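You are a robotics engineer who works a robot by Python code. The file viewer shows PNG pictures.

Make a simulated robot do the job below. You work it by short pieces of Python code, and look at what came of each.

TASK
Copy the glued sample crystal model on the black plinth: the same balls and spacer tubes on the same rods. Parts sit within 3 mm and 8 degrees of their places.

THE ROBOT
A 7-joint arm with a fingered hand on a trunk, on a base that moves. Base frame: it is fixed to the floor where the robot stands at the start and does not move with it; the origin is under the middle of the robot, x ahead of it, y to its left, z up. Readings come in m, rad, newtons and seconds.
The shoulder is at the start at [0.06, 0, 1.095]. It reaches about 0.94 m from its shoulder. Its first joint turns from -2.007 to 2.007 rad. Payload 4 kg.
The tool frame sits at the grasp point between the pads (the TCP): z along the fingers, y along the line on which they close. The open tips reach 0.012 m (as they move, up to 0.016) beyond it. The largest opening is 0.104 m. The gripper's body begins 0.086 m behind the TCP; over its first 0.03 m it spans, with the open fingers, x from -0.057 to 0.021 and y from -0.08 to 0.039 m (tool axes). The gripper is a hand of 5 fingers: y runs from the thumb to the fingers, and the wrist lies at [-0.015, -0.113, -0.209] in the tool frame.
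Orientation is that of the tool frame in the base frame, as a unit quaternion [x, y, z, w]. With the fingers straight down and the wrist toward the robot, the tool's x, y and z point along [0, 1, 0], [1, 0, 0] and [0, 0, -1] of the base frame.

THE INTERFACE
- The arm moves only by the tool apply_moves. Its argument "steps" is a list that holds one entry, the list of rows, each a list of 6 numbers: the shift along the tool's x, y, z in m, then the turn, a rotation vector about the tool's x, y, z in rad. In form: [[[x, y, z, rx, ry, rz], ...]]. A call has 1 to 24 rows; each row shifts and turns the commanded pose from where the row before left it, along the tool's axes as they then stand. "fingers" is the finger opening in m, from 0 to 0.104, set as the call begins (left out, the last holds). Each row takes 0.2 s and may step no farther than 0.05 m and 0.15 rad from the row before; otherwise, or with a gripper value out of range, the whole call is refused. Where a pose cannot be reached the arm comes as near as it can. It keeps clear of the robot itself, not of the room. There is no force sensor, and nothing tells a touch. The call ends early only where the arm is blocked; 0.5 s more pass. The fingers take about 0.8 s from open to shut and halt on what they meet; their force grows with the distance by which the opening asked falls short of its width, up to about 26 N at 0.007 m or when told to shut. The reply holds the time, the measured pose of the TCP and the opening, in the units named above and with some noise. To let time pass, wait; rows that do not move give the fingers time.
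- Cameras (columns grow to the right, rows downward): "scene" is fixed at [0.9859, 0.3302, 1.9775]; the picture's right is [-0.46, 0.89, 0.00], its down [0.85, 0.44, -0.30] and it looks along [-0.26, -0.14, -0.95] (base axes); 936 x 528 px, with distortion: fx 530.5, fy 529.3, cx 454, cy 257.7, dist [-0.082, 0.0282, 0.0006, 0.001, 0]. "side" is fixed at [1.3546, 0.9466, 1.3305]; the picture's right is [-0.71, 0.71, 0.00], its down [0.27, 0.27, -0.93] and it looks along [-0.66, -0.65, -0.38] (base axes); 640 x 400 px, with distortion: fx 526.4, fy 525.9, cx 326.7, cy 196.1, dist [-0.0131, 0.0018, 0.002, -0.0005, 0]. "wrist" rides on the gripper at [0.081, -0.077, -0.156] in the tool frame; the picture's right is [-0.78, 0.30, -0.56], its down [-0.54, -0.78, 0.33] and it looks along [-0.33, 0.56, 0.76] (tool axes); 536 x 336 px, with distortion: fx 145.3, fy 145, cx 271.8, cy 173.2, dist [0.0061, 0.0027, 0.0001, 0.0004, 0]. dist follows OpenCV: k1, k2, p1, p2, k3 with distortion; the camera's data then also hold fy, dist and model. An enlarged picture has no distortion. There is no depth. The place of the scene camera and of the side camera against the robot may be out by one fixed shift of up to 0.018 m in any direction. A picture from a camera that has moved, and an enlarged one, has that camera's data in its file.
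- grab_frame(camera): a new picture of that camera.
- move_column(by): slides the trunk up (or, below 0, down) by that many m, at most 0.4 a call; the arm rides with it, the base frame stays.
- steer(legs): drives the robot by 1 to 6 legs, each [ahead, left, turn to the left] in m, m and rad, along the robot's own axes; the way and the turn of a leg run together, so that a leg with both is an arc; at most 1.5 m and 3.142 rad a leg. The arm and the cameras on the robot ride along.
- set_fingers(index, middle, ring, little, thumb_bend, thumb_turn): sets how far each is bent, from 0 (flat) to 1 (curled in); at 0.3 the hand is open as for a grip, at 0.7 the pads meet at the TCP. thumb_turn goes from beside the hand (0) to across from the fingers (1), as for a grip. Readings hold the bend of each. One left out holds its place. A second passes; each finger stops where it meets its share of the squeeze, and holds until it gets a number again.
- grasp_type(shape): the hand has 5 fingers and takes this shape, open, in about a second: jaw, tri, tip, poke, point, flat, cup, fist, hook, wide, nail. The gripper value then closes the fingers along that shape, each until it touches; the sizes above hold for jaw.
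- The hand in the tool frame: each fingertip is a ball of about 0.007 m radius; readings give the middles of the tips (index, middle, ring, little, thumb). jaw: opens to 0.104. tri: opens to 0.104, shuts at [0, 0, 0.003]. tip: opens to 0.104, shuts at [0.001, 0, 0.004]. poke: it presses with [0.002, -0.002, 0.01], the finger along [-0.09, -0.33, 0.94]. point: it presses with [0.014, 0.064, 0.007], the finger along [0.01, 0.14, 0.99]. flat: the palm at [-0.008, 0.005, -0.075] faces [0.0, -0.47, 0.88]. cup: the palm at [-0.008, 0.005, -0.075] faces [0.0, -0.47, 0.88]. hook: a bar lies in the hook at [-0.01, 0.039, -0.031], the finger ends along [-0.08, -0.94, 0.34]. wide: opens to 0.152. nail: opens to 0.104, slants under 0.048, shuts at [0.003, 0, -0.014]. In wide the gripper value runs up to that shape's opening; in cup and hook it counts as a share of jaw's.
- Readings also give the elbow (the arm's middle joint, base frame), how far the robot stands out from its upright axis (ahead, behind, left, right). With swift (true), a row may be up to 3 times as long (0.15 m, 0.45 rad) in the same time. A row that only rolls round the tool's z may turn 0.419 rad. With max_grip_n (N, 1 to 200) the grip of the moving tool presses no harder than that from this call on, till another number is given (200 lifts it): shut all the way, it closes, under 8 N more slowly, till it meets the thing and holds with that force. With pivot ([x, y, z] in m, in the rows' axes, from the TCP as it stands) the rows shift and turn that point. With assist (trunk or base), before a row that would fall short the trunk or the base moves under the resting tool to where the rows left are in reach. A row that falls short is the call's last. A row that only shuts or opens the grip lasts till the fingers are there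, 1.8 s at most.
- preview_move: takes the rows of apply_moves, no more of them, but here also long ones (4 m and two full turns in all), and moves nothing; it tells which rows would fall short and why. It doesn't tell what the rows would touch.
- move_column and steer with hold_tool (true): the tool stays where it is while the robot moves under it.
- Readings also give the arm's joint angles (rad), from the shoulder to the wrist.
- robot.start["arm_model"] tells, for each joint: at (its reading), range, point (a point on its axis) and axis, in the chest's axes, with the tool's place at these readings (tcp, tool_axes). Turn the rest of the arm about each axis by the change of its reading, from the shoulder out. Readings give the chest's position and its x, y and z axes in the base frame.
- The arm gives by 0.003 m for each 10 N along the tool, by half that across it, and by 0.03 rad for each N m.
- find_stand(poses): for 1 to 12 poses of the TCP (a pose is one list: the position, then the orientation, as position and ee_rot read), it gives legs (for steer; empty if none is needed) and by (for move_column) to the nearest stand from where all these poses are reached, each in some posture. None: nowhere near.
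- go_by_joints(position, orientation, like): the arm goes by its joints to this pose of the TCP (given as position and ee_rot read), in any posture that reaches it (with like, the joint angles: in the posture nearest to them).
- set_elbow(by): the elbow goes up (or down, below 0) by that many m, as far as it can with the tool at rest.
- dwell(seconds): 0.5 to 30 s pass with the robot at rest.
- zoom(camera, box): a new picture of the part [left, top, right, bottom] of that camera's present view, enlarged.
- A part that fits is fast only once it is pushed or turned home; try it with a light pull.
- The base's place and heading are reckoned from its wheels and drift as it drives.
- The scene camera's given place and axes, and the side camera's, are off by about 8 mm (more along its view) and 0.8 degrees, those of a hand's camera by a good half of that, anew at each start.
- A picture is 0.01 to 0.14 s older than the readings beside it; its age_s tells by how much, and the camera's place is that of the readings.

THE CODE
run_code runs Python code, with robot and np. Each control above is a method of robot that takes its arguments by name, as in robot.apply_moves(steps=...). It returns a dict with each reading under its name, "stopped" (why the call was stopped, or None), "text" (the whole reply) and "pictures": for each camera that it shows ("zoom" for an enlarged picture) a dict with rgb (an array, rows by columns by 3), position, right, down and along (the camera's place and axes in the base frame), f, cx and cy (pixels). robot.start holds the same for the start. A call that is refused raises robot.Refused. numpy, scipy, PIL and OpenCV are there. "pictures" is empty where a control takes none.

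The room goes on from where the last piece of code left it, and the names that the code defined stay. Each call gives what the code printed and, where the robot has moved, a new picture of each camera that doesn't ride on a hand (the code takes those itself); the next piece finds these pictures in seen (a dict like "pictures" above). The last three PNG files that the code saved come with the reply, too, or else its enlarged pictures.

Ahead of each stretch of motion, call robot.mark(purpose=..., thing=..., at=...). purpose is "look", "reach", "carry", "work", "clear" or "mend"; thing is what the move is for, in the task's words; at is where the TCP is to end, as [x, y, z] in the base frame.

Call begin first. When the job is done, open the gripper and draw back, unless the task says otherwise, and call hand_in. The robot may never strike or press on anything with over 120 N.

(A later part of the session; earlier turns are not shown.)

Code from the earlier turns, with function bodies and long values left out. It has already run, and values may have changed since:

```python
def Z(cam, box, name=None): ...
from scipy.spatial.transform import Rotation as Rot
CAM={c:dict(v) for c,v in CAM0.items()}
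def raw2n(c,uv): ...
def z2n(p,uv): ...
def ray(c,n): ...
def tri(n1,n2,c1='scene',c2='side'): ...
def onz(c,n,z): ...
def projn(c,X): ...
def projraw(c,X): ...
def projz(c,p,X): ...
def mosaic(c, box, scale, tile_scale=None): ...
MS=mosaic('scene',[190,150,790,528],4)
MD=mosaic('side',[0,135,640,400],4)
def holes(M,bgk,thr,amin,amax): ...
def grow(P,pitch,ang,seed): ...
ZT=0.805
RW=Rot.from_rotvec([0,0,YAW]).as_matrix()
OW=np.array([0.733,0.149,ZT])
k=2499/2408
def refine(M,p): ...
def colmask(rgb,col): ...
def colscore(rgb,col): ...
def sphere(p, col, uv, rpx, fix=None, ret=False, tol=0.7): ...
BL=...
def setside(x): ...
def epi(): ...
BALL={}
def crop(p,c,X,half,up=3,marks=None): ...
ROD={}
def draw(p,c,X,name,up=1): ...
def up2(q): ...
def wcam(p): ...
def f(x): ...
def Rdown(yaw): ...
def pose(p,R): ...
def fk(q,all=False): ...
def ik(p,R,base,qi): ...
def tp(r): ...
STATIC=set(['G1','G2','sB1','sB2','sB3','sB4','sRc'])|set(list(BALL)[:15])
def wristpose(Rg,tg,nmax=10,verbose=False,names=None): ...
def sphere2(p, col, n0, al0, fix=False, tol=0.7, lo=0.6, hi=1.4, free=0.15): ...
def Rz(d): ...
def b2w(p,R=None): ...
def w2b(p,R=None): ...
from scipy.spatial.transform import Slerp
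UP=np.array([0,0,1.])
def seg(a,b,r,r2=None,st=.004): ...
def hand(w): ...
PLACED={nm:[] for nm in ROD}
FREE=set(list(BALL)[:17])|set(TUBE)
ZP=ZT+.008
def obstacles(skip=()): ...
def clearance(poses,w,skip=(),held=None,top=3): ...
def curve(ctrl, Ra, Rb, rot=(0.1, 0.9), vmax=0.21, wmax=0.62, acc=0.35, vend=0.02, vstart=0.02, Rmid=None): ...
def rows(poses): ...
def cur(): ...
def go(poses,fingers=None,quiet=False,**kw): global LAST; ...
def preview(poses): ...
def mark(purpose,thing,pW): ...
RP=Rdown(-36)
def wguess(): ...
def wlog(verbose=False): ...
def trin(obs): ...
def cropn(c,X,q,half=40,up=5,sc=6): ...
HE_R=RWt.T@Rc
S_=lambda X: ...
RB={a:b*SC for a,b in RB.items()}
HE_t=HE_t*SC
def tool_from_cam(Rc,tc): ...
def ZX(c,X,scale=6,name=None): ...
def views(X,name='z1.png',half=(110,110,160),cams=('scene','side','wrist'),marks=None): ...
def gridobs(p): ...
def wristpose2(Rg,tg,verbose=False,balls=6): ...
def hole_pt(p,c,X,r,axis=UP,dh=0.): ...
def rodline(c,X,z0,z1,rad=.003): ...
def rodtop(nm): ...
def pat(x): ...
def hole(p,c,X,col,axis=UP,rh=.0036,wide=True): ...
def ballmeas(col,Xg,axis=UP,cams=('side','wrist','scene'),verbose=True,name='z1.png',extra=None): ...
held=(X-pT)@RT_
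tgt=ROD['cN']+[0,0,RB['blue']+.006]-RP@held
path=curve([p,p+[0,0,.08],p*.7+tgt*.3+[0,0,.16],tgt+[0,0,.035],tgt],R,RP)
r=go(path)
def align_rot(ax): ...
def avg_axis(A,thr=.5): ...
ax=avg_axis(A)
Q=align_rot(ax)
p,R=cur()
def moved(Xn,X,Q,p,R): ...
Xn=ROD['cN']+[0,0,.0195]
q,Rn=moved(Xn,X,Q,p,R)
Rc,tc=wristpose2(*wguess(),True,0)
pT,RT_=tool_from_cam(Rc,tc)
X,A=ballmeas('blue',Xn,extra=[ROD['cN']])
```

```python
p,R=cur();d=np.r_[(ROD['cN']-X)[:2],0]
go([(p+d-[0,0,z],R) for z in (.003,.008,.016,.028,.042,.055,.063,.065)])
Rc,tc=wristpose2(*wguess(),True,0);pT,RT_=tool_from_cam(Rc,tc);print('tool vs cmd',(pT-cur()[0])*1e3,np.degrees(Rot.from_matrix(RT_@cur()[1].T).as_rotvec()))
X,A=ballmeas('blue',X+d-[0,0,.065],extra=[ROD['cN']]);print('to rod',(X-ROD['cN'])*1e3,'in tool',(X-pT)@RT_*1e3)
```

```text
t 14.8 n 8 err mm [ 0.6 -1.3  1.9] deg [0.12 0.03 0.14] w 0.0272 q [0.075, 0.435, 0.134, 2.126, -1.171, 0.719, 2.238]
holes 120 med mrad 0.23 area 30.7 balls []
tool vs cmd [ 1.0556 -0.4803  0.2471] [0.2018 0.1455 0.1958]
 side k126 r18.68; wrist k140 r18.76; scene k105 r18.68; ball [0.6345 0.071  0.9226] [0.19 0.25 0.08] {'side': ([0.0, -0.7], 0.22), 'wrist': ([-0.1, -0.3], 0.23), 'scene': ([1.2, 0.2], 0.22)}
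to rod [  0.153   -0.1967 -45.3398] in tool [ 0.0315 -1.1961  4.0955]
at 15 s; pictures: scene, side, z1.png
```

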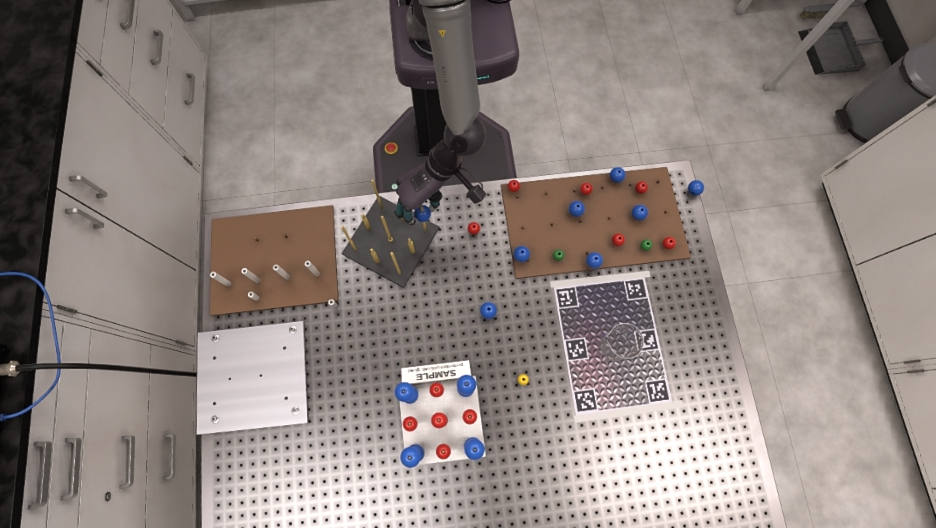

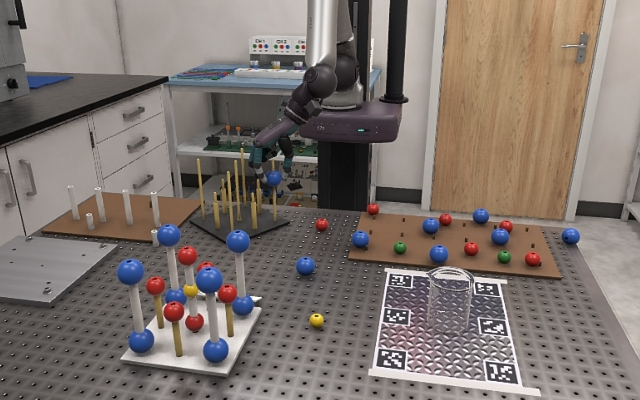

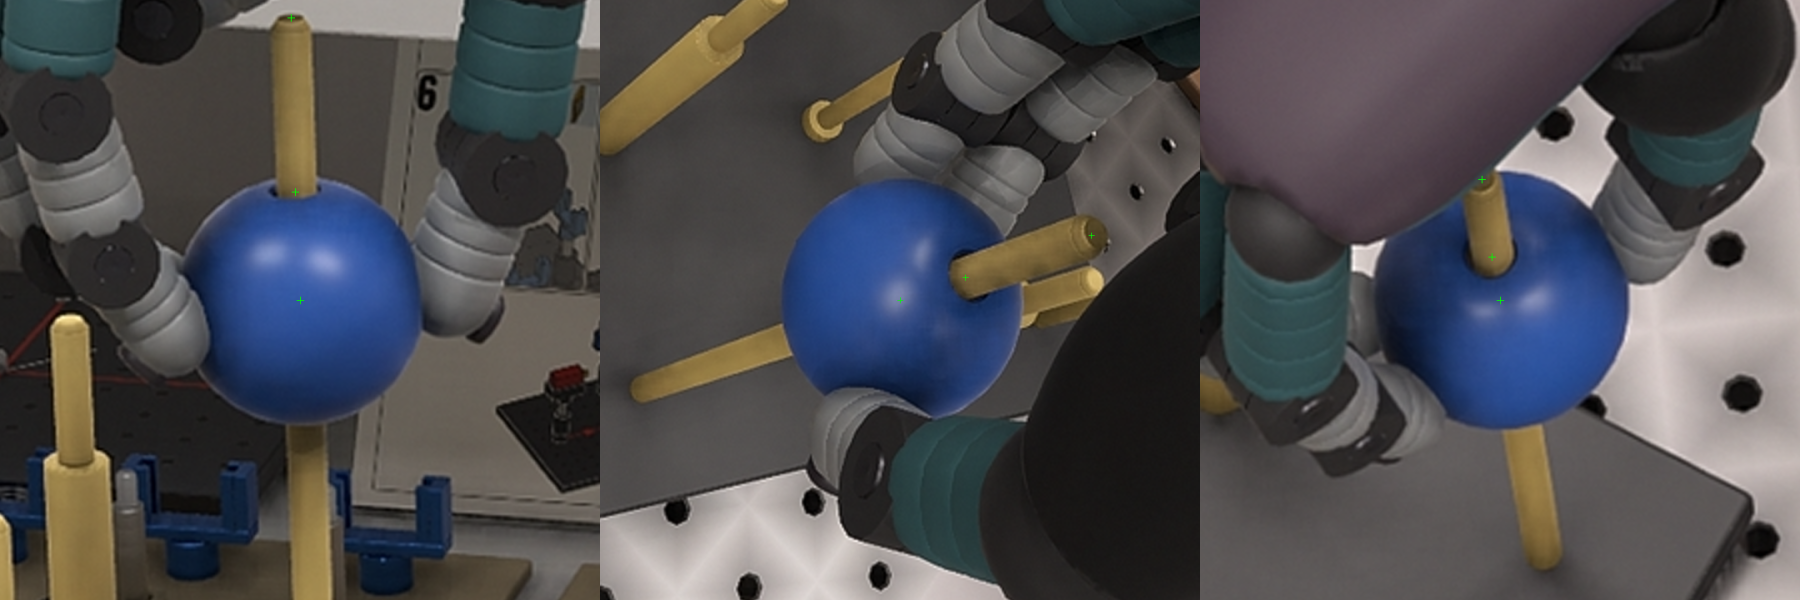

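```python
PEG=[]
for a,b in [((1303,189),(1503,326)),((1414,177),(1621,336)),((1636,153),(1863,355)),((1746,141),(1988,364)),((1856,128),(2115,375)),((1324,309),(1488,384)),((1437,296),(1613,394)),((1550,284),(1741,404)),((1663,271),(1871,416)),((1886,246),(2140,438)),((400,340),(606,268))]:
    Xp,e=tri(z2n(MS,np.array(a)*k),z2n(MD,b));PEG.append(Xp);print(Xp,round(e*1e3,2),((Xp-OW)@RW*1e3).round(1))
zp=np.median([p[2] for p in PEG[:10]])
for a in [(1526,165),(1575,407)]: PEG.append(onz('scene',z2n(MS,np.array(a)*k),zp)[0])
for b in [(1472,450),(2169,511)]: PEG.append(onz('side',z2n(MD,b),zp)[0])
PEG.append(onz('scene',z2n(MS,np.array((284,354))*k),PEG[10][2])[0])
_obst=obstacles
def obstacles(skip=()):
    O=_obst(skip);O['pegs']=np.vstack([seg([*p[:2],ZT],p-[0,0,.002],.003) for p in PEG]);return O
def clearance(poses,w,skip=(),held=None,top=3):
    Hm=hand(w)
    if held is not None: Hm=np.vstack([Hm,held])
    O=obstacles(skip);res={}
    for p,R in poses:
        Q=p+Hm[:,:3]@R.T
        for nm,o in O.items():
            if np.linalg.norm(o[:,:3]-p,axis=1).min()>.3: continue
            d=(np.linalg.norm(Q[:,None]-o[None,:,:3],axis=2)-Hm[:,3:]-o[:,3]).min();res[nm]=min(res.get(nm,9),d)
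        res['table']=min(res.get('table',9),(Q[:,2]-Hm[:,3]).min()-ZT)
    return [(a,round(float(b)*1e3,1)) for a,b in sorted(res.items(),key=lambda x:x[1])[:top]]
GO={'blue':np.array([0,-.0003,.004]),'red':np.array([0,0,.0038]),'yellow':np.array([0,0,.0036])}
OPEN={'blue':.05,'red':.042,'yellow':.036}
SH=b2w(np.array([0.2164+.06*.8168,-0.127+.06*.5769,1.094]))
def direc(X): return np.degrees(np.arctan2(X[1]-SH[1],X[0]-SH[0]))
for nm in ['B2','B3','B4','B5','B6','B7','R0','R1','R2','R3','R4','R5','Y']:
    col=BL[nm][0];d=direc(BALL[nm]);o=[]
    for rel in(-75,-60,-45,-30,-15,0):
        R=Rdown(d+rel);c=[x for x in clearance([(BALL[nm]-R@GO[col],R)],OPEN[col],skip=[nm]) if x[0]!='table'][0];o.append('%d:%s %.0f'%(d+rel,*c))
    print(nm,'dir %.0f dist %.2f'%(d,np.linalg.norm((BALL[nm]-SH)[:2])),o)
for nm in ['eSW','eNW','eSE','eNE']:
    o=[]
    for yaw in range(-135,91,15):
        R=Rdown(yaw);G=np.r_[ROD[nm][:2],ZT+.092]-R@GO['red'];c=clearance([(G+[0,0,z],R) for z in(0,.02,.04,.06)],.038,skip=[nm])[0];o.append('%d:%.0f'%(yaw,c[1]))
    print(nm,o)
```

```text
[0.4555 0.2266 0.8209] 0.15 [-185.7  220.2   15.9]
[0.4161 0.2845 0.8204] 0.04 [-185.7  290.3   15.4]
[0.338  0.4006 0.8209] 0.48 [-184.9  430.2   15.9]
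[0.2991 0.4586 0.8215] 0.09 [-184.5  500.    16.5]
[0.2588 0.5162 0.8206] 0.62 [-185.4  570.4   15.6]
[0.5219 0.2719 0.8209] 1.06 [-105.3  220.4   15.9]
[0.4825 0.3297 0.8211] 0.88 [-105.4  290.3   16.1]
[0.4437 0.3879 0.8218] 0.43 [-104.7  360.3   16.8]
[0.4039 0.4458 0.821 ] 0.98 [-105.1  430.5   16. ]
[0.3253 0.5614 0.8212] 0.03 [-105.   570.3   16.2]
[ 0.8002 -0.2155  0.8287] 0.86 [-149.5 -339.1   23.7]
B2 dir 38 dist 0.61 ['-37:B3 93', '-22:B3 88', '-7:B3 85', '7:B3 86', '22:B3 90', '37:B3 97']
B3 dir 49 dist 0.50 ['-25:pegs 20', '-10:pegs 25', '4:pegs 22', '19:pegs 18', '34:pegs 13', '49:pegs 9']
B4 dir 70 dist 0.48 ['-5:R2 5', '9:R2 5', '24:pegs 1', '39:pegs -1', '54:pegs 1', '69:pegs -1']
B5 dir 64 dist 0.60 ['-11:pegs 21', '3:pegs 15', '18:pegs 9', '33:pegs 3', '48:pegs -1', '63:pegs 0']
B6 dir 86 dist 0.50 ['10:pegs 9', '25:pegs 17', '40:pegs 12', '55:pegs 4', '70:pegs -1', '85:pegs 2']
B7 dir 80 dist 0.60 ['4:R3 13', '19:R3 12', '34:R3 15', '49:G2 18', '64:G2 22', '79:G2 31']
R0 dir 39 dist 0.41 ['-36:cN 52', '-21:cN 57', '-6:cN 50', '8:cN 50', '23:cN 52', '38:cN 54']
R1 dir 58 dist 0.34 ['-16:pegs 12', '-1:pegs 6', '13:pegs 0', '28:pegs -4', '43:pegs -2', '58:pegs -3']
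R2 dir 77 dist 0.46 ['1:B4 -5', '16:B4 -7', '31:B4 -1', '46:B4 7', '61:B4 10', '76:pegs 8']
R3 dir 86 dist 0.57 ['10:B7 4', '25:B7 0', '40:B7 2', '55:pegs 5', '70:pegs -2', '85:pegs -7']
R4 dir 71 dist 0.60 ['-3:B5 12', '11:B5 17', '26:B5 19', '41:pegs 21', '56:pegs 23', '71:G2 18']
R5 dir 78 dist 0.69 ['3:pegs 11', '18:pegs 15', '33:pegs 19', '48:pegs 18', '63:pegs 14', '78:pegs 9']
Y dir 41 dist 0.77 ['-33:sample 49', '-18:sample 55', '-3:sample 49', '11:sample 46', '26:sample 48', '41:sample 51']
eSW ['-135:2', '-120:-5', '-105:-0', '-90:3', '-75:6', '-60:14', '-45:19', '-30:12', '-15:8', '0:-0', '15:-3', '30:6', '45:2', '60:-5', '75:-0', '90:-0']
eNW ['-135:19', '-120:12', '-105:8', '-90:-0', '-75:-3', '-60:6', '-45:2', '-30:-5', '-15:-0', '0:-0', '15:-2', '30:6', '45:2', '60:-5', '75:-0', '90:-0']
eSE ['-135:2', '-120:-5', '-105:-0', '-90:-0', '-75:-3', '-60:6', '-45:2', '-30:-5', '-15:-0', '0:3', '15:6', '30:14', '45:19', '60:12', '75:8', '90:-0']
eNE ['-135:2', '-120:-5', '-105:-0', '-90:-0', '-75:-2', '-60:6', '-45:2', '-30:-5', '-15:-0', '0:-0', '15:-3', '30:6', '45:2', '60:-5', '75:-0', '90:3']
at 15 s; pictures: none, as the robot has not moved
```

```python
ERR=[]
def locate(verbose=True,balls=0):
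    global pT,RT_
    p,R=cur();p=p+errat(p,R);Rc,tc=wristpose2(R@HE_R,p+R@HE_t,False,balls);pT,RT_=tool_from_cam(Rc,tc)
    if np.linalg.norm(pT-p)>.002: Rc,tc=wristpose2(Rc,tc,False,balls);pT,RT_=tool_from_cam(Rc,tc)
    if verbose: print(' tool vs expected',((pT-p)*1e3).round(2),np.degrees(Rot.from_matrix(RT_@R.T).as_rotvec()).round(2))
    ERR.append((cur()[0],R,pT-cur()[0]))
def errat(p,R):
    if not ERR: return np.zeros(3)
    F=lambda p,R:np.r_[p,.08*R[:,1]]
    A=np.array([F(a,b) for a,b,_ in ERR]);Y=np.array([e for *_,e in ERR]);c=np.array([.65,.1,.9,0,0,0])
    K=lambda a,b:1+(a-c)@(b-c).T*(6.**2)+.5*np.exp(-((a[:,None]-b[None])**2).sum(2)/2/.12**2)
    return (K(F(p,R)[None],A)@np.linalg.solve(K(A,A)+.08*np.eye(len(A)),Y))[0]
ERR+=[(BALL['B1']+[0,0,.004],RP,np.array([-.0008,.0001,.0005])),(ROD['cN']+[0,0,.028],RP,np.array([.001,-.0002,0])),(ROD['cN']-[0,0,.04],RP,np.array([.001,-.0004,.0002]))]
ZSAFE=ROD['cN'][2]+.03
def release(thing,w):
    p,R=cur();mark('clear',thing,p);go([(p,R)]*2,fingers=w)
def plan_reach(G,Rg,zclear=None,down=.06):
    p,R=cur();G=G-errat(G,Rg);zc=max(zclear or ZSAFE,p[2]+.02);top=zc+.035
    a=np.r_[p[:2],zc-.005];dxy=np.r_[(G-p)[:2],0];L=np.linalg.norm(dxy)
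    ctrl=[p,np.r_[p[:2],(p[2]+zc)/2],a,np.r_[p[:2],top]+dxy*min(.15,.025/L),np.r_[G[:2],max(top-.03,G[2]+down+.03)]-dxy*.25,G+[0,0,down],G+[0,0,down/2],G]
    tot=sum(np.linalg.norm(np.diff(np.array(ctrl),axis=0),axis=1))*.88
    return curve(ctrl,R,Rg,rot=((zc-p[2])/tot,1-down*.8/tot))
def reach(nm,yaw,run=True,**kw):
    col=BL[nm][0];Rg=Rdown(yaw);G=BALL[nm]-Rg@GO[col];path=plan_reach(G,Rg,**kw)
    cl=clearance(dense(path),OPEN[col],top=4);print('reach',nm,len(path),cl)
    if not run: return path
    assert cl[0][1]>1.5
    mark('reach',col+' ball',G);go(path,fingers=OPEN[col]);locate()
    print(' ball in tool',((BALL[nm]-pT)@RT_*1e3).round(2))
def dense(path):
    P=[cur()]+list(path);out=[]
    for (a,A),(b,B) in zip(P[:-1],P[1:]): out+=[((a+b)/2,Slerp([0,1],Rot.from_matrix([A,B]))(.5).as_matrix()),(b,B)]
    return out
def seat(rod,col,z):
    PLACED[rod].append((col,z,z,RB[col]))
    Xg=np.r_[ROD[rod][:2],z];o=[]
    for c in('side','scene'):
        p=ZX(c,Xg);s=sphere2(p,col,projn(c,Xg)[0],np.arcsin(RB[col]/np.linalg.norm(Xg-CAM[c]['t'])),fix=True)
        if s and s['k']>30: o.append((c,s['n']))
    if len(o)==2: Xs,e=trin(o);print(' seated',rod,col,((Xs-Xg)*1e3).round(2),'height %.1f'%((Xs[2]-ZT)*1e3),e.round(2))
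    else: print(' seat not seen well',rod,o)
release('blue ball',OPEN['blue'])
seat('cN','blue',ZP+.0182)
reach('B2',-22)
views(BALL['B2'],half=(130,130,160))
```

```text
t 16.5 n 2 err mm [ 0.8 -1.4  1.9] deg [0.12 0.03 0.14] w 0.0495 q [0.075, 0.436, 0.134, 2.124, -1.171, 0.719, 2.238]
 seated cN blue [-0.21 -0.44  1.58] height 27.8 [0.08 0.08]
reach B2 13 [('B2', 4.2), ('table', 5.9), ('cN', 17.1), ('C', 18.0)]
t 19.6 n 13 err mm [ 0.9 -1.6  3.2] deg [-0.09 -0.07 -0.08] w 0.0495 q [-0.124, 1.045, 0.169, 1.332, -1.112, 0.843, 1.979]
 tool vs expected [ 0.25  0.81 -0.02] [-0.15  0.02  0.04]
 ball in tool [-0.83 -0.23  3.99]
at 20 s; pictures: scene, side, z1.png
```

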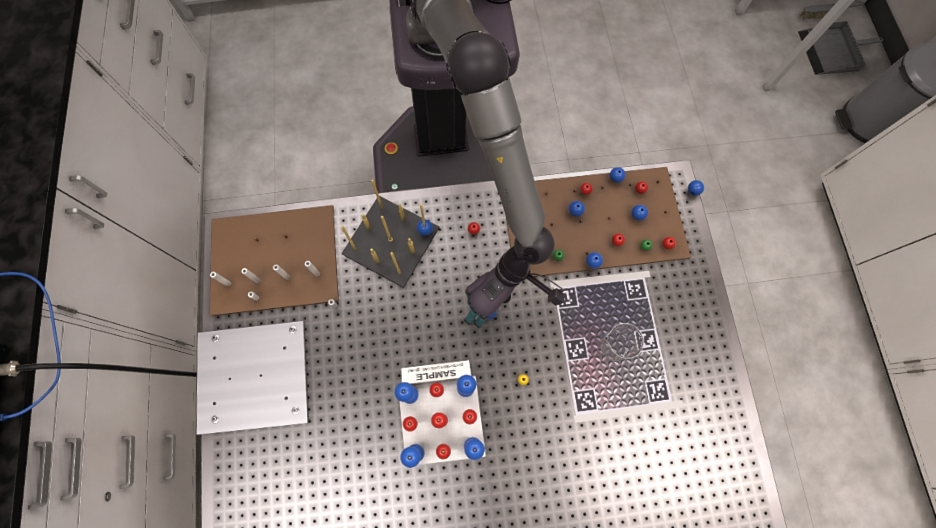

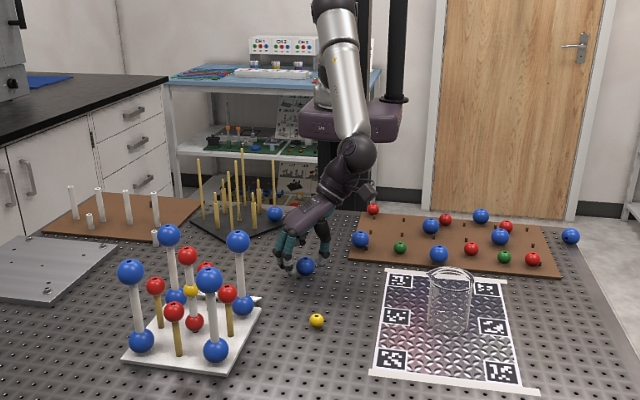

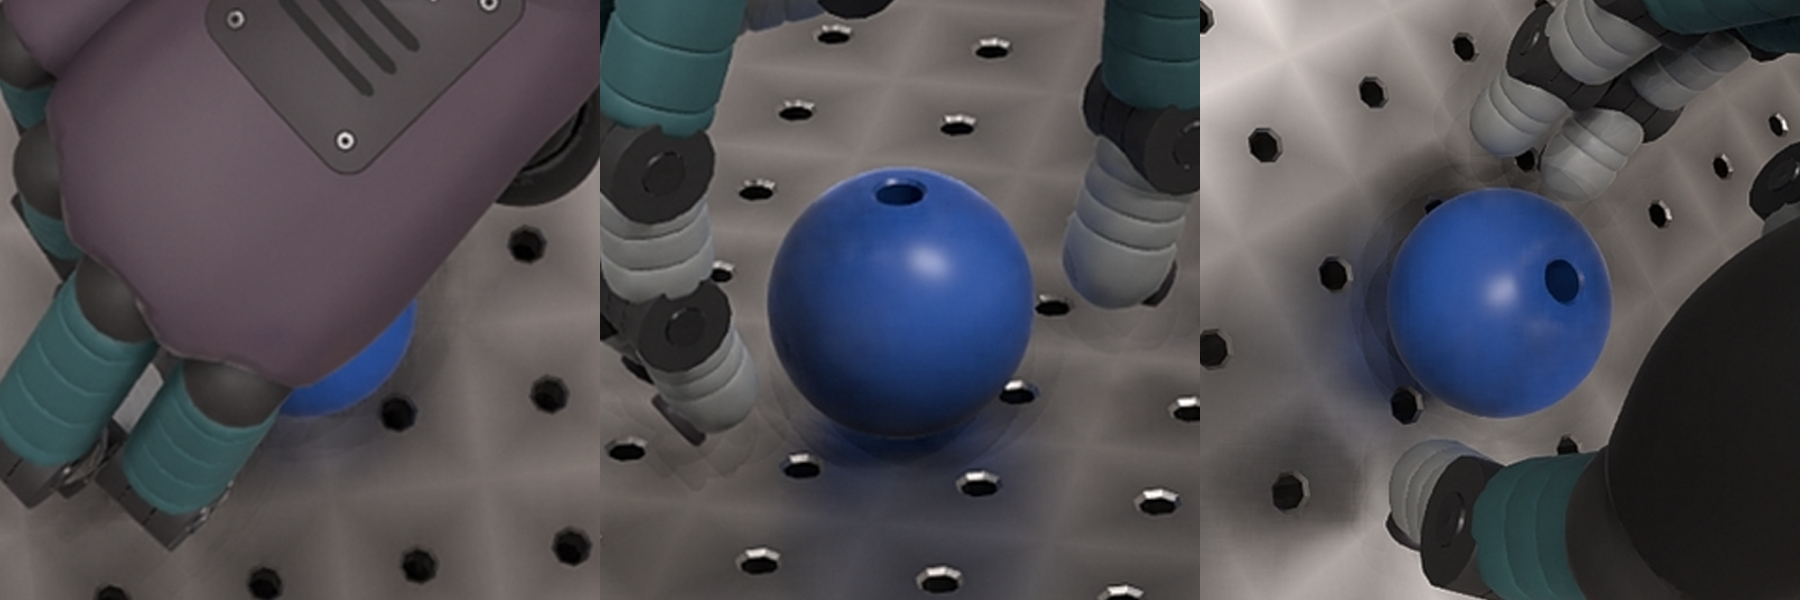

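```python
ZP=ZT+.010;PLACED['cN']=[('blue',ZP+.018,ZP+.018,RB['blue'])]
HOLD={}
SETTLE={'blue':np.array([0,-.0011,.004]),'red':np.array([0,-.0008,.0038]),'yellow':np.array([0,-.0006,.0036])}
def grip(nm,force=7,axis=UP):
    col=BL[nm][0];p,R=cur();q=p+(BALL[nm]-RT_@GO[col]-pT);assert np.linalg.norm(q-p)<.005
    mark('reach',col+' ball',q);r=go([(q,R)]*4,fingers=0.0,max_grip_n=force);print(' tips',r['fingertips'][:2],r['fingertips'][4])
    FREE.discard(nm);STATIC.discard(nm);locate(False)
    X,A=ballmeas(col,BALL[nm],axis);print(' moved',((X-BALL[nm])*1e3).round(2),'in tool',((X-pT)@RT_*1e3).round(2))
    HOLD.update(col=col,off=SETTLE[col].copy(),ax=R.T@A['wrist'][0] if A['wrist'][1]>.45 else R.T@axis)
    HOLD['off'][2]=((X-pT)@RT_)[2];HOLD['off'][0]=((X-pT)@RT_)[0]
def plan_carry(tgt,Rt,lift=.05,zc=None,down=.03):
    p,R=cur();tgt=tgt-errat(tgt,Rt);dxy=np.r_[(tgt-p)[:2],0];L=np.linalg.norm(dxy);top=max(zc or 0,tgt[2]+down+.005)
    ctrl=[p,p+[0,0,lift/2],p+[0,0,lift],np.r_[p[:2],top]+dxy*.2,np.r_[tgt[:2],top]-dxy*min(.3,.05/L),np.r_[tgt[:2],top-.005],tgt+[0,0,down/3],tgt]
    tot=sum(np.linalg.norm(np.diff(np.array(ctrl),axis=0),axis=1))*.88
    return curve(ctrl,R,Rt,rot=(lift*.7/tot,1-down/tot))
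def carry(rod,R0=None,gap=.006,depth=.045,run=True,**kw):
    col=HOLD['col'];R0=RP if R0 is None else R0;Rt=align_rot(R0@HOLD['ax'])@R0
    tgt=ROD[rod]+[0,0,RB[col]+gap]-Rt@HOLD['off'];path=plan_carry(tgt,Rt,**kw);hb=np.array([[*HOLD['off'],RB[col]]])
    cl=clearance(dense(path)[2:],2*RB[col]-.008,held=hb,top=4);cl2=clearance([(tgt-[0,0,z],Rt) for z in np.linspace(0,RB[col]+gap+depth,4)],OPEN[col],skip=[rod]);print('carry',rod,len(path),cl,cl2)
    if not run: return path
    assert cl[0][1]>1.5 and cl2[0][1]>2
    mark('carry',col+' ball',tgt-[0,0,RB[col]+gap+depth]);go(path);HOLD.update(rod=rod,depth=depth);look()
def look():
    locate();col=HOLD['col'];rod=HOLD['rod']
    X,A=ballmeas(col,pT+RT_@HOLD['off'],cur()[1]@HOLD['ax'],extra=[ROD[rod]]);HOLD.update(X=X,A=A)
    print(' to rod',((X-ROD[rod])*1e3).round(2),'in tool',((X-pT)@RT_*1e3).round(2))
def thread():
    col=HOLD['col'];rod=HOLD['rod'];X=HOLD['X'];Q=align_rot(avg_axis(HOLD['A']));p,R=cur()
    assert np.linalg.norm((X-ROD[rod])[:2])<.005 and Rot.from_matrix(Q).magnitude()<.1
    z0=RB[col]+.002;z1=-HOLD['depth'];zs=[max(z0,X[2]-ROD[rod][2]-.002),z0-.001,z0-.005,z0-.012]
    n=max(1,int(np.ceil((zs[-1]-z1)/.012)));u=np.linspace(0,1,n+1)[1:];zs+=list(zs[-1]+(z1-zs[-1])*(.5*u+.5*np.sin(u*np.pi/2)))
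    path=[moved(ROD[rod]+[0,0,z],X,Q,p,R) for z in zs]
    mark('carry',col+' ball',path[-1][0]);go(path);locate(False)
    X,A=ballmeas(col,ROD[rod]+[0,0,z1],verbose=False,extra=[ROD[rod]],name='z2.png');d=X-ROD[rod]-[0,0,z1]
    print(' threaded: off',(d*1e3).round(2),'in tool',((X-pT)@RT_*1e3).round(2));assert np.linalg.norm(d)<.002
grip('B2');carry('cE')
```

```text
t 21.6 n 4 err mm [ 1.1 -0.9  3. ] deg [-0.25 -0.04 -0.08] w 0.0286 q [-0.126, 1.045, 0.169, 1.332, -1.114, 0.843, 1.981]
 tips [[0.0087, 0.019, 0.0031], [-0.0094, 0.0201, 0.0047]] [-0.0001, -0.0248, 0.0038]
 side k102 r18.68; wrist k141 r18.83; scene k48 r18.68; ball [0.738 0.29  0.824] [0.1 0.1] {'side': ([-0.7, 0.8], 0.57), 'wrist': ([-1.0, 1.1], 0.68), 'scene': ([19.9, 28.6], 0.05)}
 moved [-1.9   0.56  0.64] in tool [-0.92 -2.1   3.18]
carry cE 12 [('cE', 3.0), ('table', 22.1), ('C', 67.1), ('cS', 82.9)] [('eNE', 31.4), ('eSE', 33.2), ('C', 33.4)]
t 24.5 n 12 err mm [ 0.5 -2.2  2.9] deg [-0.22 -0.05  0.24] w 0.0285 q [0.271, 0.499, 0.187, 1.723, -0.92, 0.836, 1.71]
 tool vs expected [-0.45  0.22  1.14] [-0.3   0.14  0.15]
 side k132 r18.68; wrist k148 r18.84; scene k90 r18.68; ball [0.7533 0.0694 0.9935] [0.15 0.24 0.12] {'side': ([-16.5, -25.4], 0.49), 'wrist': ([-0.1, -0.1], 0.71), 'scene': ([0.0, -0.8], 0.74)}
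 to rod [-1.15  0.81 25.59] in tool [-0.83 -2.02  3.44]
at 25 s; pictures: scene, side, z1.png
```

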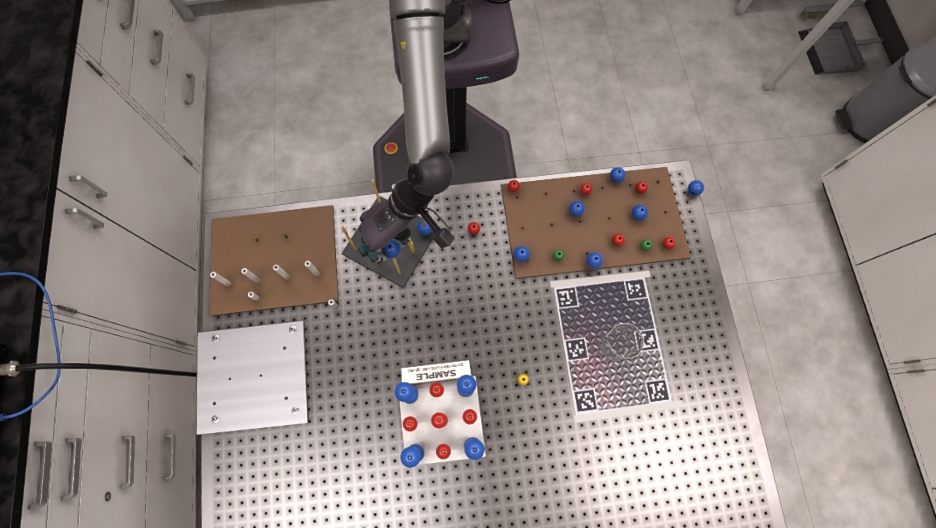

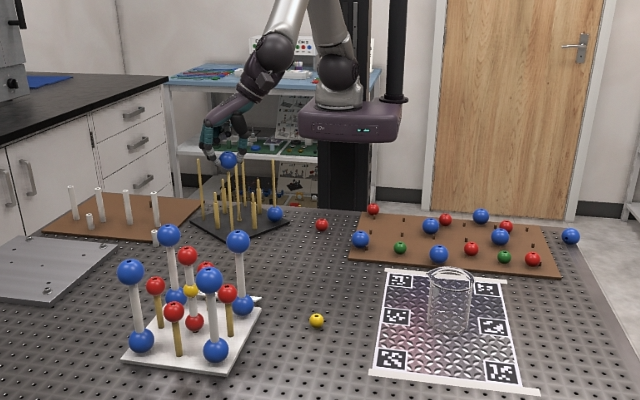

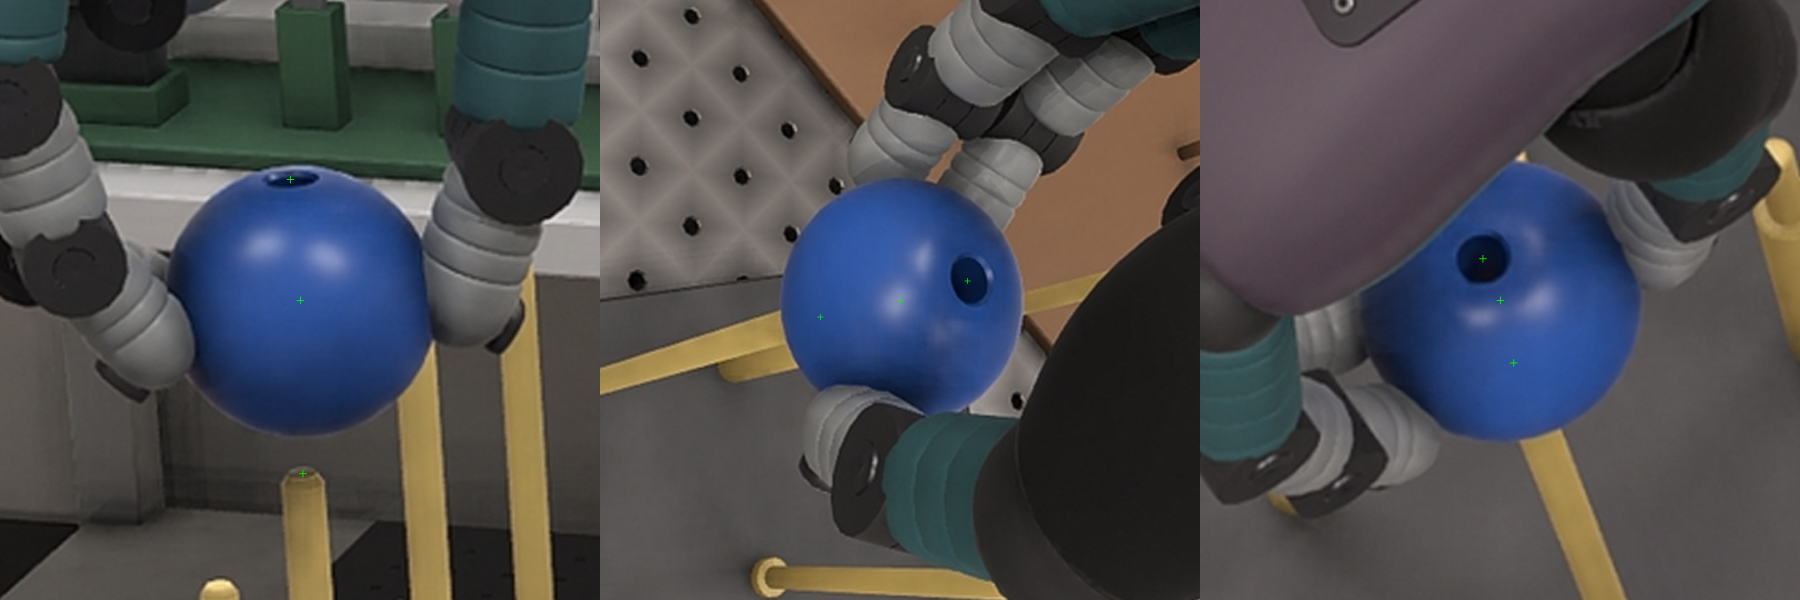

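```python
def avg_axis(A,thr=.55):
    v=[a*(s-.3) for c,(a,s) in A.items() if s>thr and c!='side'];assert v;v=np.sum(v,0);return v/np.linalg.norm(v)
thread();release('blue ball',OPEN['blue']);seat('cE','blue',ZP+.018)
reach('B3',-12);grip('B3');carry('cS')
```

```text
t 26.9 n 9 err mm [ 1.  -1.6  2.2] deg [ 0.35 -0.01  0.14] w 0.0286 q [0.229, 0.635, 0.129, 1.756, -1.058, 0.724, 1.901]
 threaded: off [ 0.2   0.11 -0.59] in tool [-1.05 -1.81  3.54]
t 28.5 n 2 err mm [ 1.1 -2.1  2.4] deg [ 0.35 -0.01  0.14] w 0.0501 q [0.229, 0.635, 0.129, 1.756, -1.058, 0.723, 1.901]
 seated cE blue [-0.03  0.11  0.07] height 28.1 [0.07 0.07]
reach B3 14 [('B3', 4.5), ('table', 14.1), ('cE', 15.9), ('pegs', 23.8)]
t 31.8 n 14 err mm [ 0.6 -2.2  1.1] deg [-0.16  0.02 -0.26] w 0.0501 q [-0.281, 0.859, 0.25, 1.744, -1.302, 0.829, 2.3]
 tool vs expected [-1.15  0.61  1.1 ] [-0.31  0.02 -0.27]
 ball in tool [-0.34  0.96  5.11]
t 33.2 n 4 err mm [ 1.  -2.1  1.7] deg [-0.16  0.02 -0.26] w 0.0299 q [-0.279, 0.862, 0.246, 1.744, -1.306, 0.824, 2.302]
 tips [[0.0094, 0.0209, 0.0043], [-0.0084, 0.0193, 0.0041]] [-0.0002, -0.0239, 0.0026]
 side k91 r18.68; wrist k155 r18.74; scene k43 r18.68; ball [0.5891 0.2988 0.8317] [0.15 0.15] {'side': ([1.2, 1.6], 0.44), 'wrist': ([0.3, 2.3], 0.66), 'scene': ([13.1, 24.8], 0.19)}
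 moved [0.95 0.23 0.5 ] in tool [ 0.72 -0.22  2.93]
carry cS 15 [('cS', 2.4), ('pegs', 18.4), ('table', 30.3), ('C', 46.3)] [('eSW', 29.9), ('C', 31.2), ('eSE', 41.0)]
t 36.8 n 15 err mm [ 0.9 -1.8  1. ] deg [-0.28  0.04  0.13] w 0.0288 q [0.445, 0.384, 0.056, 1.902, -0.948, 0.567, 1.583]
 tool vs expected [ 0.55 -0.41  0.2 ] [-0.16  0.16  0.08]
 side k136 r18.68; wrist k156 r18.79; scene k135 r18.68; ball [ 0.7531 -0.0521  0.9927] [0.17 0.22 0.18] {'side': ([-13.3, -23.3], 0.38), 'wrist': ([-0.1, -1.3], 0.7), 'scene': ([-0.2, -1.3], 0.72)}
 to rod [ 1.27 -0.66 24.77] in tool [ 0.96 -0.37  3.04]
at 37 s; pictures: scene, side, z2.png, z1.png
```

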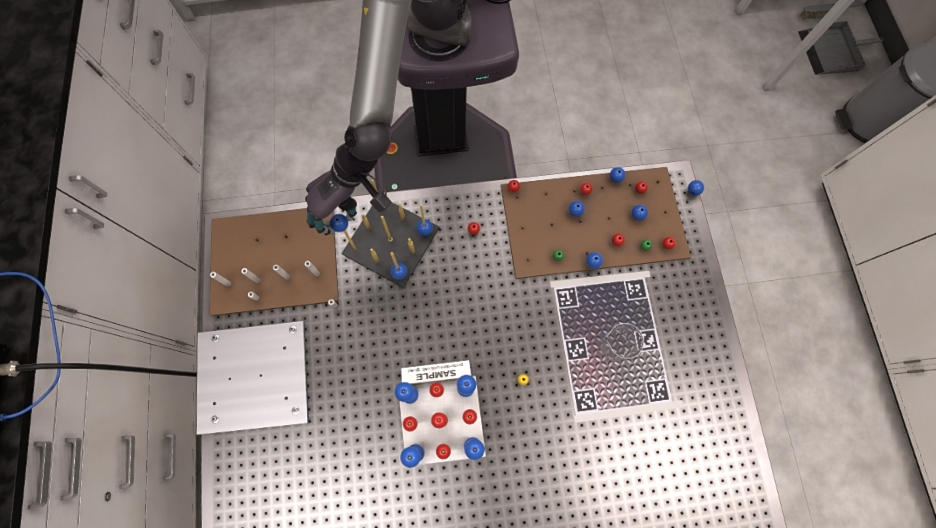

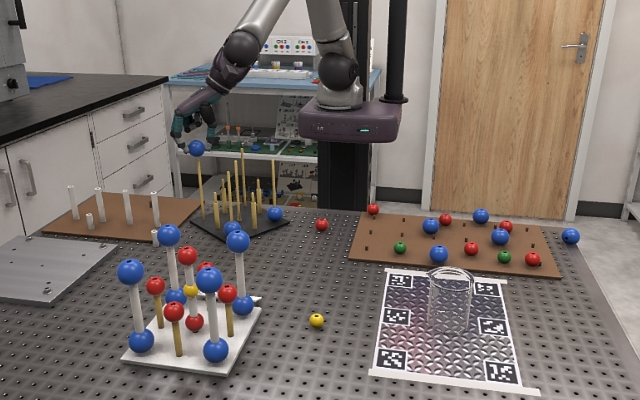

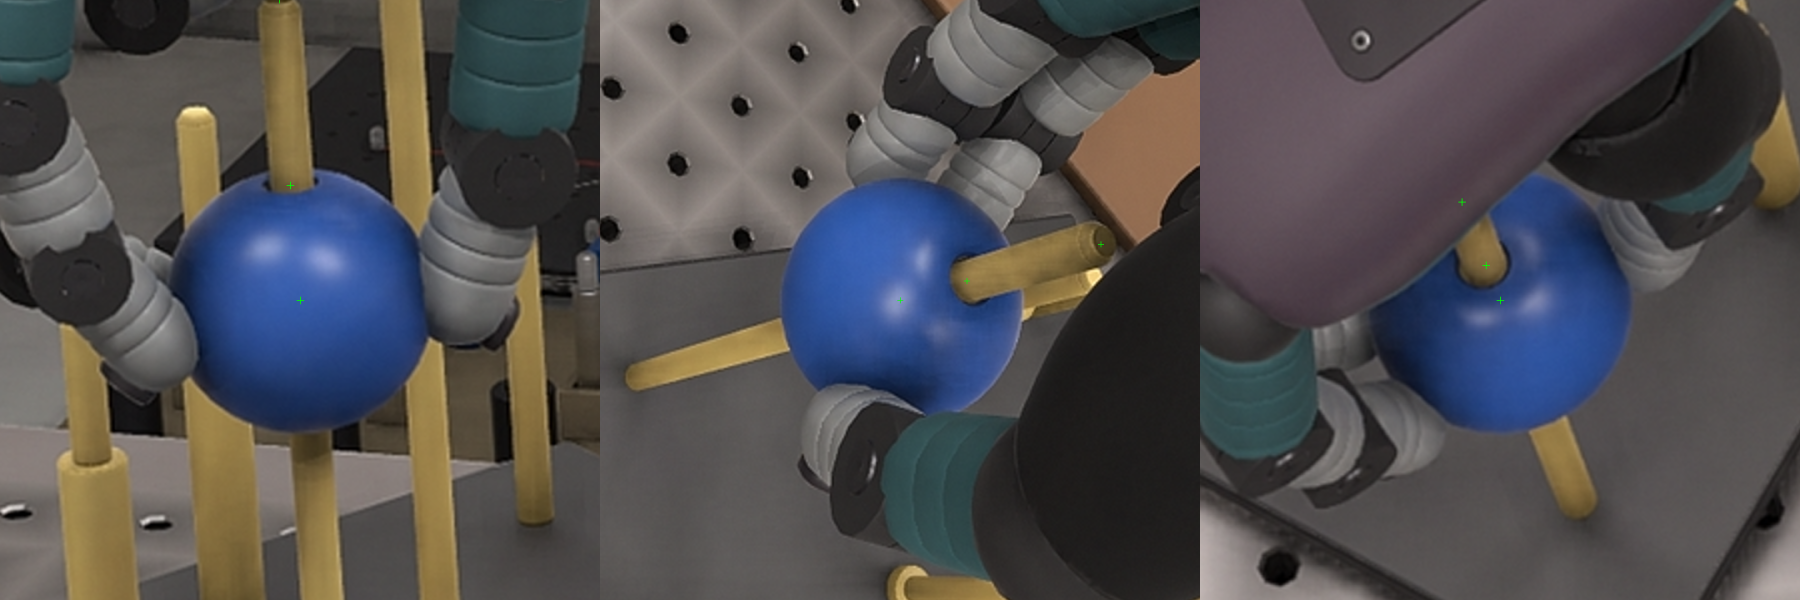

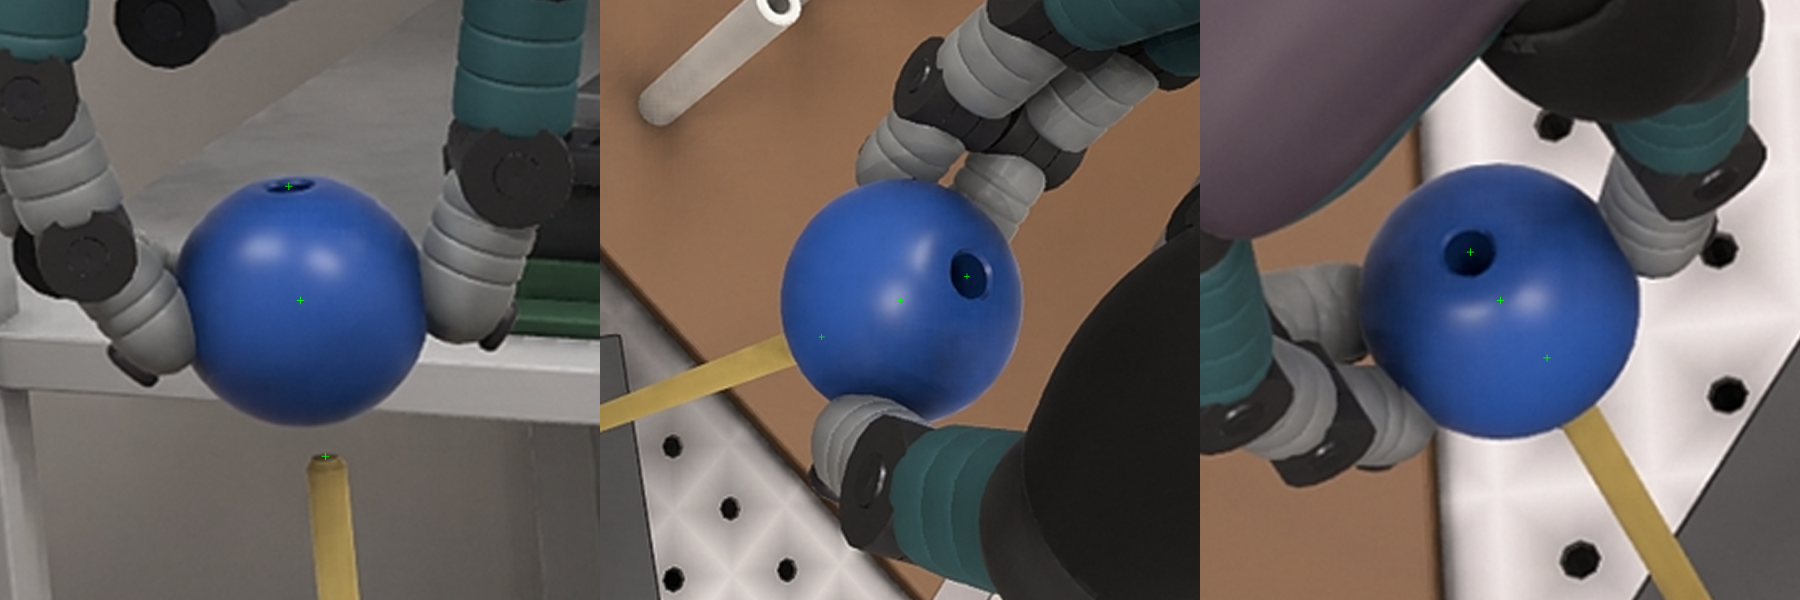

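```python
def grip(nm,force=7,axis=UP):
    col=BL[nm][0];p,R=cur();q=p+(BALL[nm]-RT_@GO[col]-pT);assert np.linalg.norm(q-p)<.005
    mark('reach',col+' ball',q);r=go([(q,R)]*4,fingers=0.0,max_grip_n=force);print(' tips',r['fingertips'][:2],r['fingertips'][4])
    FREE.discard(nm);STATIC.discard(nm);locate(False)
    X,A=ballmeas(col,BALL[nm],axis);print(' moved',((X-BALL[nm])*1e3).round(2),'in tool',((X-pT)@RT_*1e3).round(2))
    ax=A['wrist'][0] if A['wrist'][1]>.45 else axis
    if ax@axis>np.cos(np.radians(3)): ax=(ax+axis)/np.linalg.norm(ax+axis)
    HOLD.update(col=col,off=(X-pT)@RT_,ax=R.T@ax)
def yaws(nm,ys):
    col=BL[nm][0];o=[]
    for y in ys:
        R=Rdown(y);c=[x for x in clearance([(BALL[nm]-R@GO[col]+[0,0,z],R) for z in(0,.01)],OPEN[col],skip=[nm]) if x[0]!='table'][0];o.append('%d:%s %.0f'%(y,*c))
    print(nm,o)
thread();release('blue ball',OPEN['blue']);seat('cS','blue',ZP+.018)
yaws('B4',range(-30,131,10));yaws('B5',range(-30,91,10))
```

```text
t 39.5 n 9 err mm [ 1.5 -0.8  2. ] deg [-0.04 -0.04  0.13] w 0.0291 q [0.347, 0.541, -0.045, 1.939, -1.208, 0.466, 1.906]
 threaded: off [ 0.16  0.38 -0.31] in tool [ 0.75 -0.31  3.32]
t 41.3 n 2 err mm [ 0.9 -0.1  0.9] deg [-0.04 -0.04  0.13] w 0.05 q [0.344, 0.541, -0.045, 1.941, -1.208, 0.466, 1.909]
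 seated cS blue [-0.06 -0.16 -0.27] height 27.7 [0.06 0.06]
B4 ['-30:R2 13', '-20:R2 8', '-10:R2 6', '0:R2 4', '10:R2 5', '20:pegs 2', '30:pegs -0', '40:pegs -0', '50:pegs 2', '60:pegs -0', '70:pegs -1', '80:pegs 2', '90:pegs 5', '100:pegs 10', '110:pegs 14', '120:pegs 19', '130:R2 16']
B5 ['-30:R4 24', '-20:R4 23', '-10:pegs 21', '0:pegs 17', '10:pegs 12', '20:pegs 8', '30:pegs 4', '40:pegs 1', '50:pegs -1', '60:pegs -0', '70:pegs 2', '80:pegs 6', '90:pegs 10']
at 41 s; pictures: scene, side, z2.png
```

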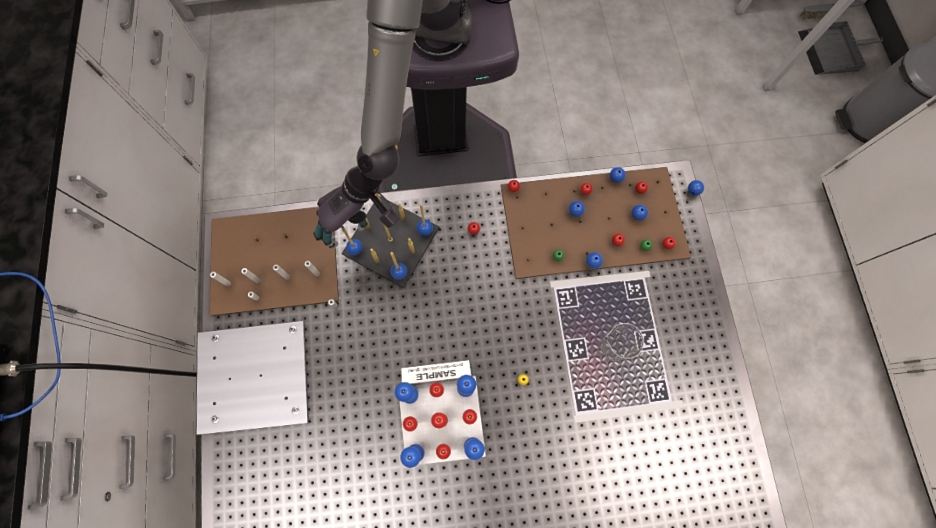

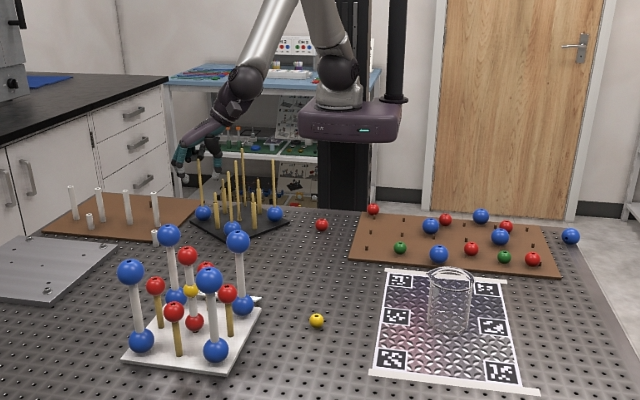

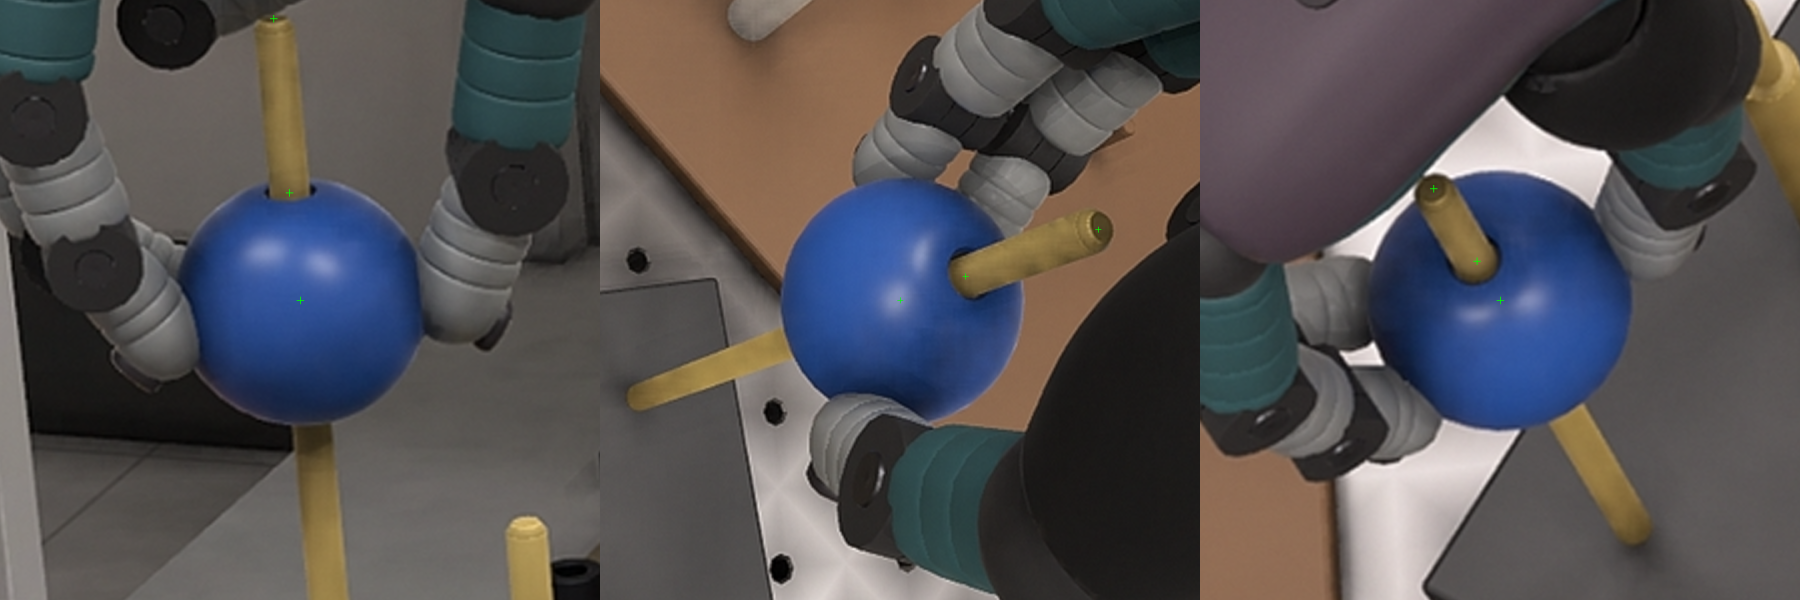

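```python
def reach(nm,yaw,run=True,Rg=None,**kw):
    col=BL[nm][0];Rg=Rdown(yaw) if Rg is None else Rg;G=BALL[nm]-Rg@GO[col];path=plan_reach(G,Rg,**kw)
    cl=clearance(dense(path),OPEN[col],top=4);print('reach',nm,len(path),cl)
    if not run: return path
    assert cl[0][1]>1.5
    t=robot.preview_move(steps=[rows(path)[0][:24]])['text'];assert t.startswith('every row'),t
    mark('reach',col+' ball',G);go(path,fingers=OPEN[col]);locate(balls=6)
    print(' ball in tool',((BALL[nm]-pT)@RT_*1e3).round(2))
    X,A=ballmeas(col,BALL[nm],name='z3.png');assert np.linalg.norm(X-BALL[nm])<.0012
reach('B4',-20);grip('B4');carry('cW')
```

```text
reach B4 19 [('B4', 3.5), ('R2', 10.2), ('table', 13.7), ('cS', 18.6)]
t 46.2 n 19 err mm [-0.9 -0.1  1. ] deg [0.19 0.13 0.15] w 0.05 q [-0.578, 0.934, 0.382, 1.632, -1.086, 1.14, 2.534]
 tool vs expected [-0.71 -0.52 -0.63] [0.04 0.03 0.04]
 ball in tool [0.72 0.2  3.38]
 side k105 r18.68; wrist k172 r18.71; scene k55 r18.68; ball [0.4263 0.3664 0.8314] [0.14 0.2  0.1 ] {'side': ([0.4, 0.7], 0.46), 'wrist': ([-0.6, 1.4], 0.62), 'scene': ([4.6, -15.6], 0.3)}
t 47.6 n 4 err mm [ 1.6 -2.2  0.7] deg [0.03 0.16 0.15] w 0.029 q [-0.576, 0.93, 0.382, 1.632, -1.086, 1.14, 2.531]
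 tips [[0.0089, 0.0189, 0.0046], [-0.0085, 0.0191, 0.0033]] [-0.0001, -0.0252, 0.003]
Traceback (most recent call last):
  File "code37", line 5, in grip
    FREE.discard(nm);STATIC.discard(nm);locate(False)
                                        ~~~~~~^^^^^^^
  File "code34", line 5, in locate
    p,R=cur();p=p+errat(p,R);Rc,tc=wristpose2(R@HE_R,p+R@HE_t,False,balls);pT,RT_=tool_from_cam(Rc,tc)
                                   ~~~~~~~~~~^^^^^^^^^^^^^^^^^^^^^^^^^^^^^
  File "code25", line 37, in wristpose2
    s=least_squares(f,np.zeros(6),loss='soft_l1',f_scale=.4);R=Rot.from_rotvec(s.x[:3]).as_matrix()@R;t=t+s.x[3:];CAM['wrist'].update(R=R,t=t)
  File "code25", line 36, in f
    Y=(X-t-x[3:])@(Rot.from_rotvec(x[:3]).as_matrix()@R);return np.r_[((Y/np.linalg.norm(Y,axis=1)[:,None]-D)*1000*wt[:,None]).ravel(),x[:3]*30,x[3:]*100]
       ~^~
ValueError: operands could not be broadcast together with shapes (0,) (3,)
at 48 s; pictures: scene, side, z3.png
```

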